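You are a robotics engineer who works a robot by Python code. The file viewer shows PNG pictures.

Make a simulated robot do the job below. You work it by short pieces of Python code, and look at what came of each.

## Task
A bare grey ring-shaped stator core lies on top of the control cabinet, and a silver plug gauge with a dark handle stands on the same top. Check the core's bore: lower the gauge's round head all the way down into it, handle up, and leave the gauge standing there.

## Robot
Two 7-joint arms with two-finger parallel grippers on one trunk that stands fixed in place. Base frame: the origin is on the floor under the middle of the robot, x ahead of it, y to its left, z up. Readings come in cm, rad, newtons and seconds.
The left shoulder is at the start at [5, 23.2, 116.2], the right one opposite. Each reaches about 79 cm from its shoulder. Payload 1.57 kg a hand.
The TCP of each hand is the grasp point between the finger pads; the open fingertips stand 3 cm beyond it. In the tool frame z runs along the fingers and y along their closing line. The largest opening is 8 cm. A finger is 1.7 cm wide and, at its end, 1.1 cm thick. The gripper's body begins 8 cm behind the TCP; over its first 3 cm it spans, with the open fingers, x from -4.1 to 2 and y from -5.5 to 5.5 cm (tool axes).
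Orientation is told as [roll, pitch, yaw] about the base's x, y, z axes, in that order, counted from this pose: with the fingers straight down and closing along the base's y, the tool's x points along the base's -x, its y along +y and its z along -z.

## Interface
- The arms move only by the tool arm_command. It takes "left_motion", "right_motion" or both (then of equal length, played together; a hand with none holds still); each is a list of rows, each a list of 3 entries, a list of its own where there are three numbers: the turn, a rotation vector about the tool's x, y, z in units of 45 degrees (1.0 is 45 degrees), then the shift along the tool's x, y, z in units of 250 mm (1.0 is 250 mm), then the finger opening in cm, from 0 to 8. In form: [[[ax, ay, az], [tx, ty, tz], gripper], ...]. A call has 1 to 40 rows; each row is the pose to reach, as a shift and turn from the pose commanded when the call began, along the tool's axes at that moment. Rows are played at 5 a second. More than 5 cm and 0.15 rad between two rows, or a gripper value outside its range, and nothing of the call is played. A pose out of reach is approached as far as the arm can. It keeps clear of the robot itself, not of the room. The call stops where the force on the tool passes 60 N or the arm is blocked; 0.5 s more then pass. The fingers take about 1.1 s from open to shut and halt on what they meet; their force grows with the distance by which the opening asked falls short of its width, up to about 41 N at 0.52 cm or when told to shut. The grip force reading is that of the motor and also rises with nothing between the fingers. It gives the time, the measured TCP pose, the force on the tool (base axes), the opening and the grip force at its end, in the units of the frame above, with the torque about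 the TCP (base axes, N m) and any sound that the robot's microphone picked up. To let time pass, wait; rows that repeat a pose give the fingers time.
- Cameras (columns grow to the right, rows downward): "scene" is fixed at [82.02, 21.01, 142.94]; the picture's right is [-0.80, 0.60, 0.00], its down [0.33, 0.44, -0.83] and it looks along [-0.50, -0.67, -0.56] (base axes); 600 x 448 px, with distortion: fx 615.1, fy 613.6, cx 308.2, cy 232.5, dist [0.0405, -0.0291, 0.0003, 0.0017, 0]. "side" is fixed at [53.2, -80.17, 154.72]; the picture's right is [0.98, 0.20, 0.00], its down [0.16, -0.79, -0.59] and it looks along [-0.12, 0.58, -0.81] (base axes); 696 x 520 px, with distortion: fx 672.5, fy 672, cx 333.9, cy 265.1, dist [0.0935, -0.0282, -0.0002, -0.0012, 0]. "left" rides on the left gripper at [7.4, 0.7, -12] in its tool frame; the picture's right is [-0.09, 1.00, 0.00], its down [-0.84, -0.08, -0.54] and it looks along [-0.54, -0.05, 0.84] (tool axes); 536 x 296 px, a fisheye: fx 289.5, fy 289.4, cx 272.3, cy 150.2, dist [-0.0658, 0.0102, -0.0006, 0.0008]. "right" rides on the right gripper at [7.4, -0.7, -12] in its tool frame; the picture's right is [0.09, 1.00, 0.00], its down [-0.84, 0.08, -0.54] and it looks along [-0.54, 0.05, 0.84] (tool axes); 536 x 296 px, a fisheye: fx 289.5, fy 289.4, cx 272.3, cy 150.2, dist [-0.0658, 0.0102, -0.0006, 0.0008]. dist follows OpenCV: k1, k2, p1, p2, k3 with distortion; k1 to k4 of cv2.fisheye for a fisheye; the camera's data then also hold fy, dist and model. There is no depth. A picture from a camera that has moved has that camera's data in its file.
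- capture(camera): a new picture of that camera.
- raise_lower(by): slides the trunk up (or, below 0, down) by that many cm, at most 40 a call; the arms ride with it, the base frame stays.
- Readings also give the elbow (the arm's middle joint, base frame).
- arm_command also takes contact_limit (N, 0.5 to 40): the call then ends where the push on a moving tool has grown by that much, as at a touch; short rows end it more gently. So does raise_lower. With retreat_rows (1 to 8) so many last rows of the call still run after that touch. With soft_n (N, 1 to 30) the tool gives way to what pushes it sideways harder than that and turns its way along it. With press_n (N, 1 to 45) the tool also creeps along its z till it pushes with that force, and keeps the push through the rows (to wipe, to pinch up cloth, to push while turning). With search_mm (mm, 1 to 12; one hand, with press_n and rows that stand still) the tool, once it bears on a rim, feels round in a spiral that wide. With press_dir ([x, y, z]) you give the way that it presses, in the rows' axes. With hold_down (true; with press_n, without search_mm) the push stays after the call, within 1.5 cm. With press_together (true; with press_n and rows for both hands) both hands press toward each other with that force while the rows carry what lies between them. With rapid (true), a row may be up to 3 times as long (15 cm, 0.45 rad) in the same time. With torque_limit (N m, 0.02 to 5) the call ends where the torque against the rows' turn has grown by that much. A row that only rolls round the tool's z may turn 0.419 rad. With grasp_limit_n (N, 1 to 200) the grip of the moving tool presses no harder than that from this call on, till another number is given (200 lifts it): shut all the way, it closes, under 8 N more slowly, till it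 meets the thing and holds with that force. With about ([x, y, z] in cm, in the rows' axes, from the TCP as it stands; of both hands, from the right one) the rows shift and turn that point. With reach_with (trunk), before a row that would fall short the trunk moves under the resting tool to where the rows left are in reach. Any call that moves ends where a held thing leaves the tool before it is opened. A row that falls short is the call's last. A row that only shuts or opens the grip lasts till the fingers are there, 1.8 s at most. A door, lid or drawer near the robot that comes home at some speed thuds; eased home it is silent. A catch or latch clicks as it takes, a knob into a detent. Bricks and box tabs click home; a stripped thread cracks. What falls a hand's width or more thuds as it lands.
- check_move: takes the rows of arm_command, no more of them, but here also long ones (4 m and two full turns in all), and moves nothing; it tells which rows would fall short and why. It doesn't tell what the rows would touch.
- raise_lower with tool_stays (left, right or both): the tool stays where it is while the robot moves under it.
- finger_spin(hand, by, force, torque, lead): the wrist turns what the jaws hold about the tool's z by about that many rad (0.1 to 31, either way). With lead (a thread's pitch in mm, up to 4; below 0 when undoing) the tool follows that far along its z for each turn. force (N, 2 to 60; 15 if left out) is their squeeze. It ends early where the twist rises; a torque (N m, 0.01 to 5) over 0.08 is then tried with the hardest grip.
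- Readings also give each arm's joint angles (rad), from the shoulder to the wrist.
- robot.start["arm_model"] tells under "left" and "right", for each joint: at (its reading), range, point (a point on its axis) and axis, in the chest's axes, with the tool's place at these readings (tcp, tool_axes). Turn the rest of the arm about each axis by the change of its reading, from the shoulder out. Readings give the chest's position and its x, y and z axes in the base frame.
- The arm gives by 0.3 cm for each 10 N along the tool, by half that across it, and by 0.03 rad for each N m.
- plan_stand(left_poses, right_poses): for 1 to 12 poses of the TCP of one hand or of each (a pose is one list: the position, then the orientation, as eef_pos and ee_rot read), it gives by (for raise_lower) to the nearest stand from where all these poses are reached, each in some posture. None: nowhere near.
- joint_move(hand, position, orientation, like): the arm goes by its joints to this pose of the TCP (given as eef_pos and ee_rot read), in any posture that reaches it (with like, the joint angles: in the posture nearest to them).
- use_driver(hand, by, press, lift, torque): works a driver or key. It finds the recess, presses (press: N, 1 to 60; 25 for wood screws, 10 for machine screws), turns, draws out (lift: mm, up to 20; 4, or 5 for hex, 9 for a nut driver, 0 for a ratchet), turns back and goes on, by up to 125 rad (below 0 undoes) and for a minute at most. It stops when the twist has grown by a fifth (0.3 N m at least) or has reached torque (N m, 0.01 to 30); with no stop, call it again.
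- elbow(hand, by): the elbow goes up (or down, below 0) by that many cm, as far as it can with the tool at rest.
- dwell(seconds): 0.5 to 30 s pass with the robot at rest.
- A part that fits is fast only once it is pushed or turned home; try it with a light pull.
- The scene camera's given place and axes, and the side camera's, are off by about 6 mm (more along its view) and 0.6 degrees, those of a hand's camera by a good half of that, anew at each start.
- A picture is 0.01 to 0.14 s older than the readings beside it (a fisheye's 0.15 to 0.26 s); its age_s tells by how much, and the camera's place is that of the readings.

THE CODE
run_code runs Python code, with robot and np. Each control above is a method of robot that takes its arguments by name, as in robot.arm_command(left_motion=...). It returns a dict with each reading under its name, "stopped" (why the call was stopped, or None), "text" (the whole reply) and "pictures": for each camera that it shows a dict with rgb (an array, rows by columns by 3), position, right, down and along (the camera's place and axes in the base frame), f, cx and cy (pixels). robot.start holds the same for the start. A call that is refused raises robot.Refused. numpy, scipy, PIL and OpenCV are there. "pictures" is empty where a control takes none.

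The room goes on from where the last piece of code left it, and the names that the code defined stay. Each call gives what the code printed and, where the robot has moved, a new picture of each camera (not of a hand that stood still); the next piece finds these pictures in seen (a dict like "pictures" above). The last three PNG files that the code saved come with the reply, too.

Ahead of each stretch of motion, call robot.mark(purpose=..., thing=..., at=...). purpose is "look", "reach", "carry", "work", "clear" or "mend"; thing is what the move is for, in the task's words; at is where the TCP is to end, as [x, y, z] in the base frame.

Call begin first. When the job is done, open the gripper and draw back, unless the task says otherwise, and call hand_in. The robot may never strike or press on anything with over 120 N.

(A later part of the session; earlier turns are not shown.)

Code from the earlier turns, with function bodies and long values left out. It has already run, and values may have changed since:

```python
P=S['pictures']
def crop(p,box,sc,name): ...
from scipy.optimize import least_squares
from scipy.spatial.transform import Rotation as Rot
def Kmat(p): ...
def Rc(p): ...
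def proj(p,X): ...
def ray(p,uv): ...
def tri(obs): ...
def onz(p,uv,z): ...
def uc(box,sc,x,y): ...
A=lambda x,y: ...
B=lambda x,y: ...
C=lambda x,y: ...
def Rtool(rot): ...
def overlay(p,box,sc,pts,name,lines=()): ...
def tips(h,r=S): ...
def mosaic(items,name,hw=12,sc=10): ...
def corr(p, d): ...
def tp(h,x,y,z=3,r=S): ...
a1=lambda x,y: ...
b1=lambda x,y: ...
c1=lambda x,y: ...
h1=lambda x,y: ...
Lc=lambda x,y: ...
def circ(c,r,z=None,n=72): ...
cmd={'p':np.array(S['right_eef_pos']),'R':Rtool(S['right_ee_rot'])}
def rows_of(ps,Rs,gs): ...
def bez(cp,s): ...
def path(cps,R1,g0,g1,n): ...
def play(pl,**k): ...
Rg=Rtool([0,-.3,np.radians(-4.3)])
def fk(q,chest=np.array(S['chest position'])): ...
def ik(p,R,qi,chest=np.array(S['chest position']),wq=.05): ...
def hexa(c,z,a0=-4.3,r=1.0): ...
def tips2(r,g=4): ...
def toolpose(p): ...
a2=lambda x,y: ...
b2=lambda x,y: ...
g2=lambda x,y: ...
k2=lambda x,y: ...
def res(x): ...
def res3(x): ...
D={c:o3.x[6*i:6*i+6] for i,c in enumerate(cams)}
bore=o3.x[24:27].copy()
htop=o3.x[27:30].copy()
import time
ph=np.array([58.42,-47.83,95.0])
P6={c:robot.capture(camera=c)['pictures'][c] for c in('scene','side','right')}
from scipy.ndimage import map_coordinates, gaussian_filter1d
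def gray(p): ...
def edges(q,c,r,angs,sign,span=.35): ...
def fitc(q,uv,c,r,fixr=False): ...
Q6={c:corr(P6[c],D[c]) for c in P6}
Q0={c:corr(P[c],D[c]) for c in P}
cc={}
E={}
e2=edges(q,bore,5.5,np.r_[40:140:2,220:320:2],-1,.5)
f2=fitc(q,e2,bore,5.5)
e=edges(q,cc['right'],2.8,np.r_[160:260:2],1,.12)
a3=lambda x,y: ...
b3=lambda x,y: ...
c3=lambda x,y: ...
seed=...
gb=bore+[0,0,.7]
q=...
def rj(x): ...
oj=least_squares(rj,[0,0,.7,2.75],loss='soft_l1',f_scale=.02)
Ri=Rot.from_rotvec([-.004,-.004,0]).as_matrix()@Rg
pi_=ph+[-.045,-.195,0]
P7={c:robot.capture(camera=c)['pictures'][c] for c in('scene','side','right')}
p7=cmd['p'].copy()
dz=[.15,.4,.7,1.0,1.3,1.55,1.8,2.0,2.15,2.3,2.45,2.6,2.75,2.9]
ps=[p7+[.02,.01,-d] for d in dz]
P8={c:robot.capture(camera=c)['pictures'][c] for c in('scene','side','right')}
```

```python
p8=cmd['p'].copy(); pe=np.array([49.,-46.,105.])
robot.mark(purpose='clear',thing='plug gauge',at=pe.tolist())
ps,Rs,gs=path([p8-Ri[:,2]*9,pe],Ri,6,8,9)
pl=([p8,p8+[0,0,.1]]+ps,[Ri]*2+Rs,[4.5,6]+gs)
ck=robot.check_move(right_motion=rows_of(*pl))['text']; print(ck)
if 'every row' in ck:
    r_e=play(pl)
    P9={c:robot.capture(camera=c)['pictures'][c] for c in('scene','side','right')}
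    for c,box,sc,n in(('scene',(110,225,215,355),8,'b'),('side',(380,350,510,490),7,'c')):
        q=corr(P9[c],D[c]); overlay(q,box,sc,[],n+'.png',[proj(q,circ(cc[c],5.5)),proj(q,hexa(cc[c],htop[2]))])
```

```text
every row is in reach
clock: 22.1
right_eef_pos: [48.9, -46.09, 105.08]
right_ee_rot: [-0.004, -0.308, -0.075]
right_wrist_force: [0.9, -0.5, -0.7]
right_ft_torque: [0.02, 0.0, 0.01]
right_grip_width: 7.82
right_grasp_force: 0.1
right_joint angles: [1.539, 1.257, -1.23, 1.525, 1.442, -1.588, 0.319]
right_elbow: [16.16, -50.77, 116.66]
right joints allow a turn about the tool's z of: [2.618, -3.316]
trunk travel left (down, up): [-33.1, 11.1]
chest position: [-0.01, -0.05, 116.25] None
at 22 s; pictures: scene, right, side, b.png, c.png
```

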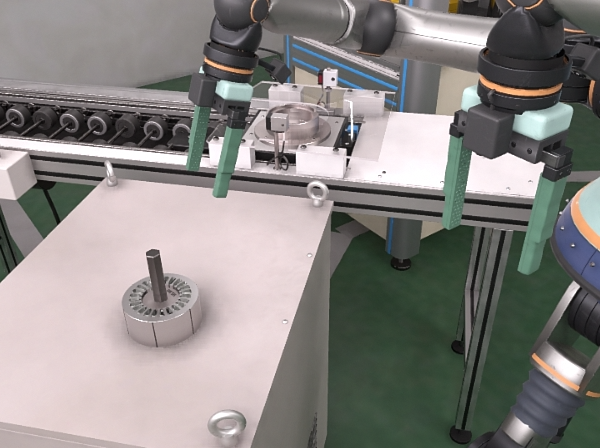

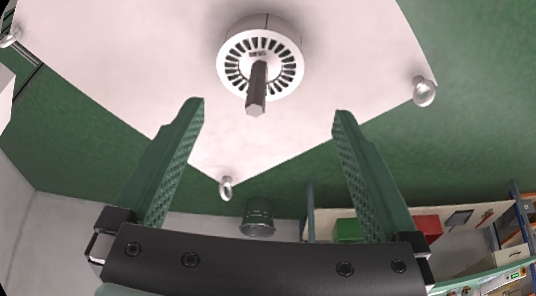

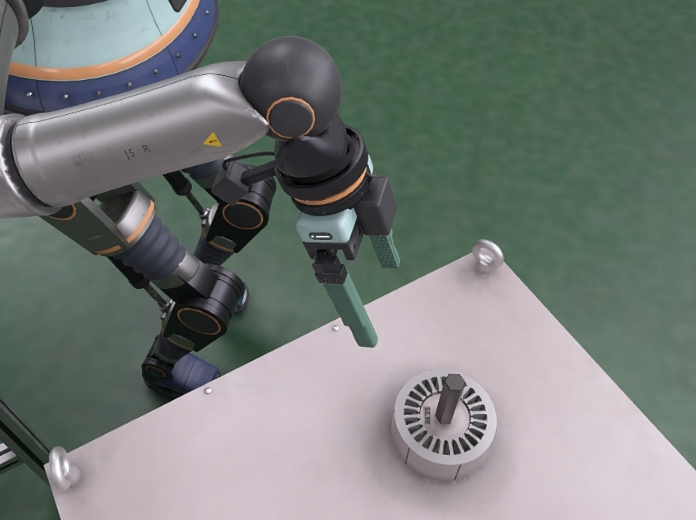

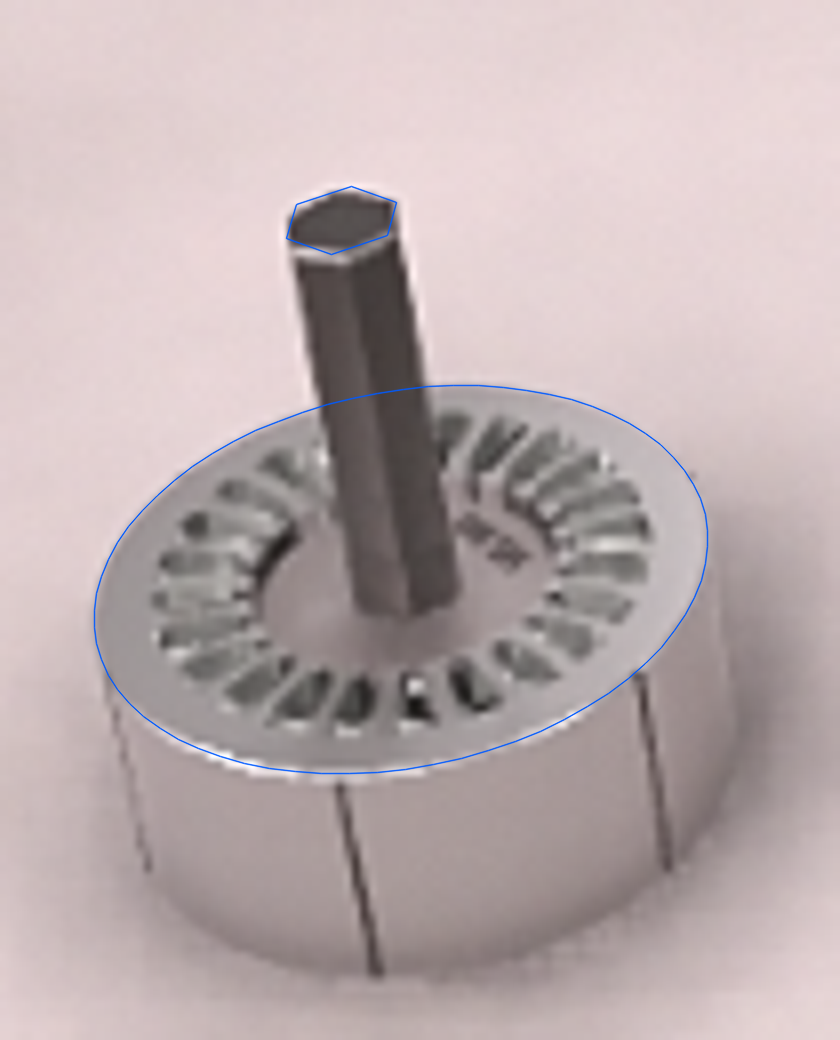

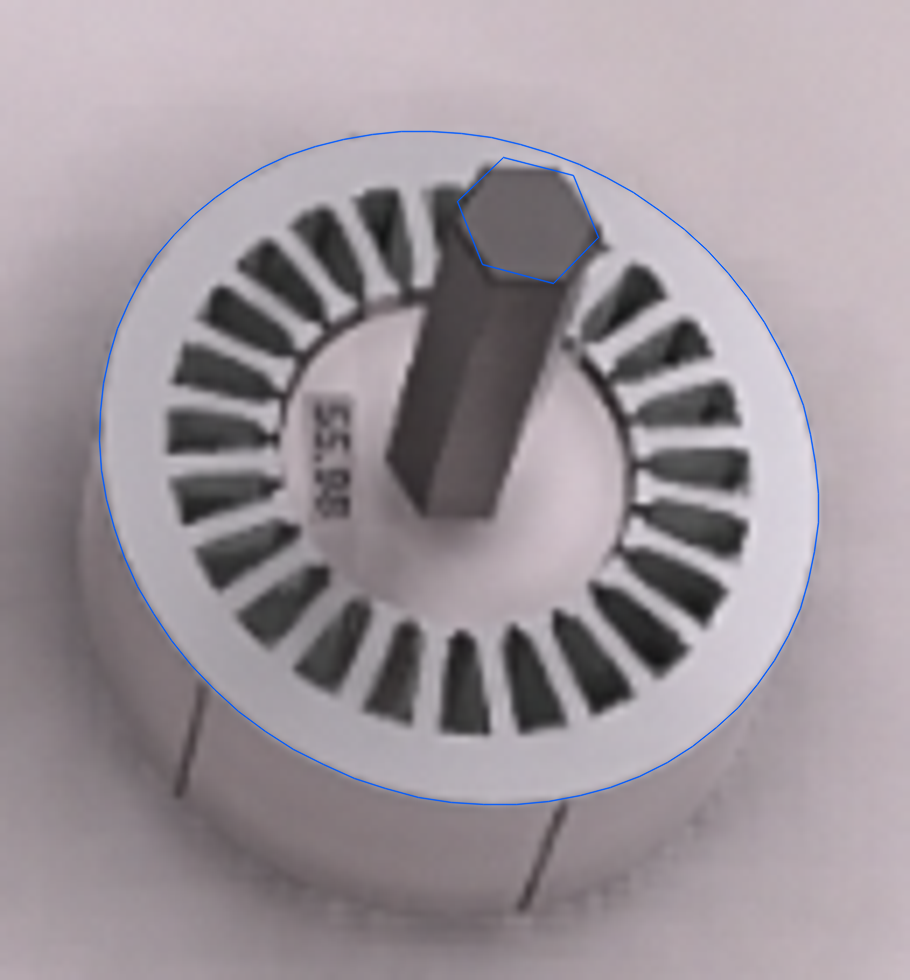

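```python
time.sleep(2)
P10={c:robot.capture(camera=c)['pictures'][c] for c in('scene','side')}
for c,box,sc,n in(('scene',(110,225,215,355),8,'b'),('side',(380,350,510,490),7,'c')):
    q=corr(P10[c],D[c]); overlay(q,box,sc,[],n+'.png',[proj(q,circ(cc[c],5.5)),proj(q,hexa(cc[c],htop[2]))])
print('handle top now',tri([(Q0['scene'],uc((110,225),8,343,223)),(Q0['side'],c3(526,223))])[0],'at start',tri([(Q0['scene'],A(467,356)),(Q0['side'],B(563,229))])[0])
```

```text
handle top now [ 58.39  -47.749  93.021] at start [ 61.226 -34.715  92.988]
at 22 s; pictures: b.png, c.png
```

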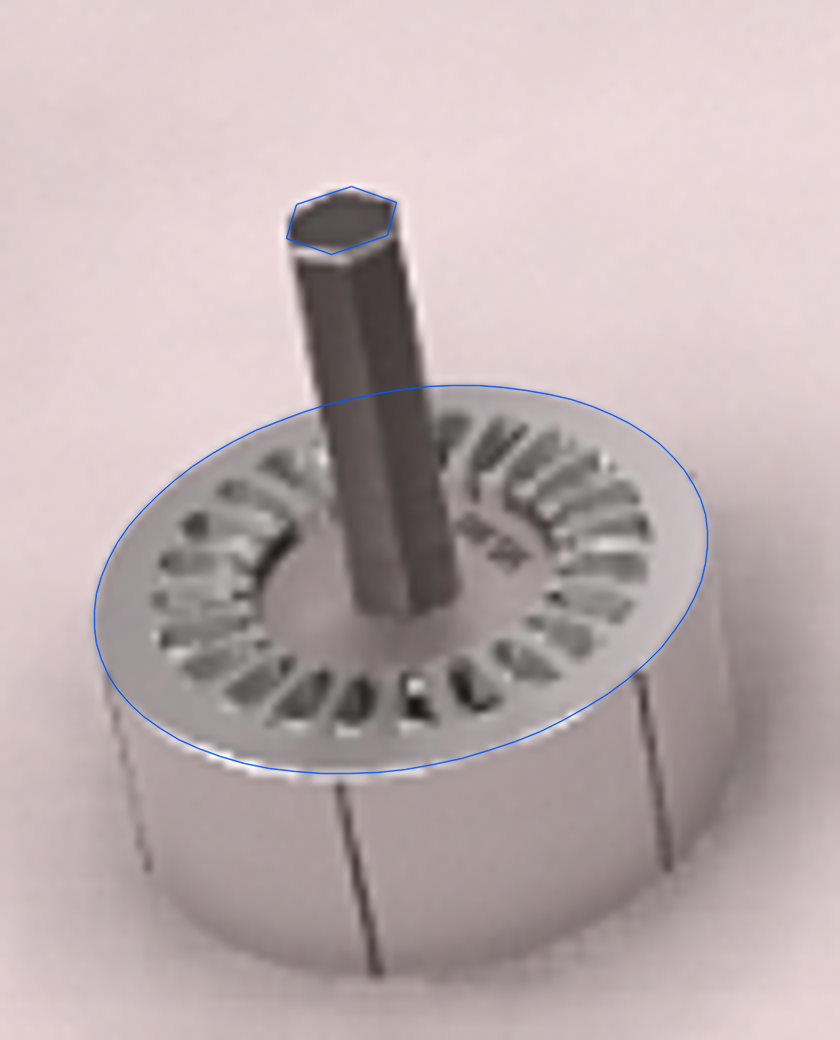

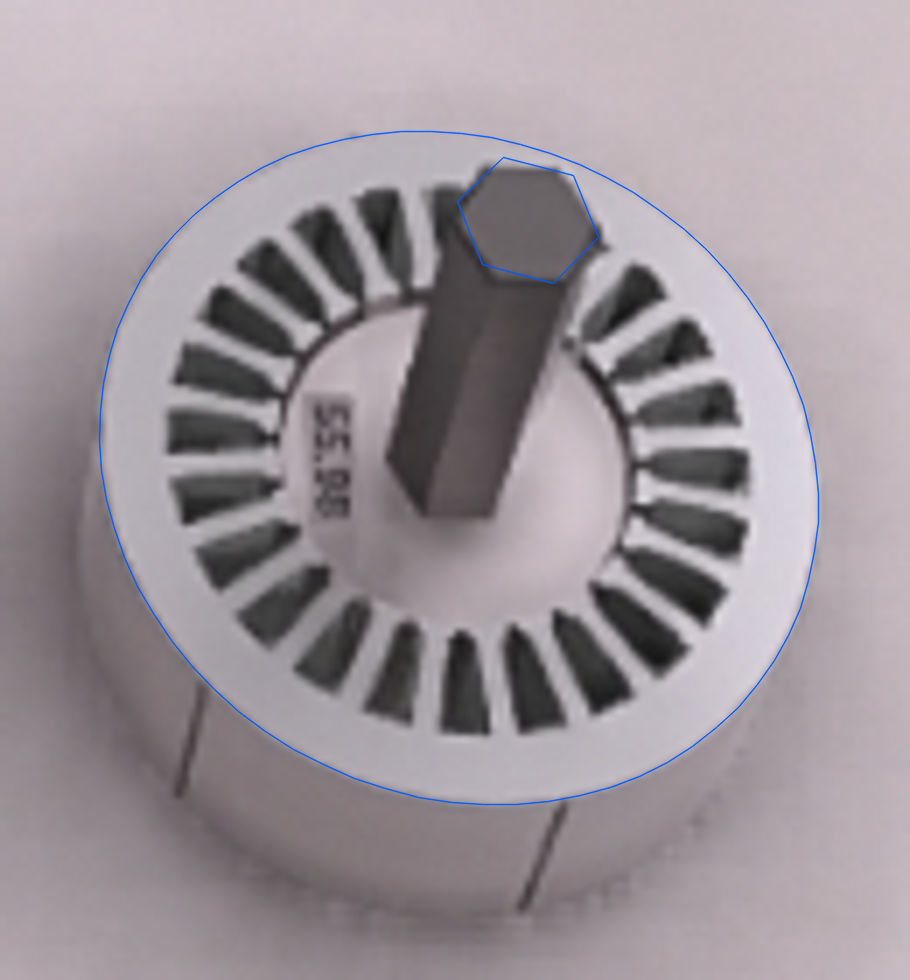

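Request:
hand_in()

```text
Handed in.
```

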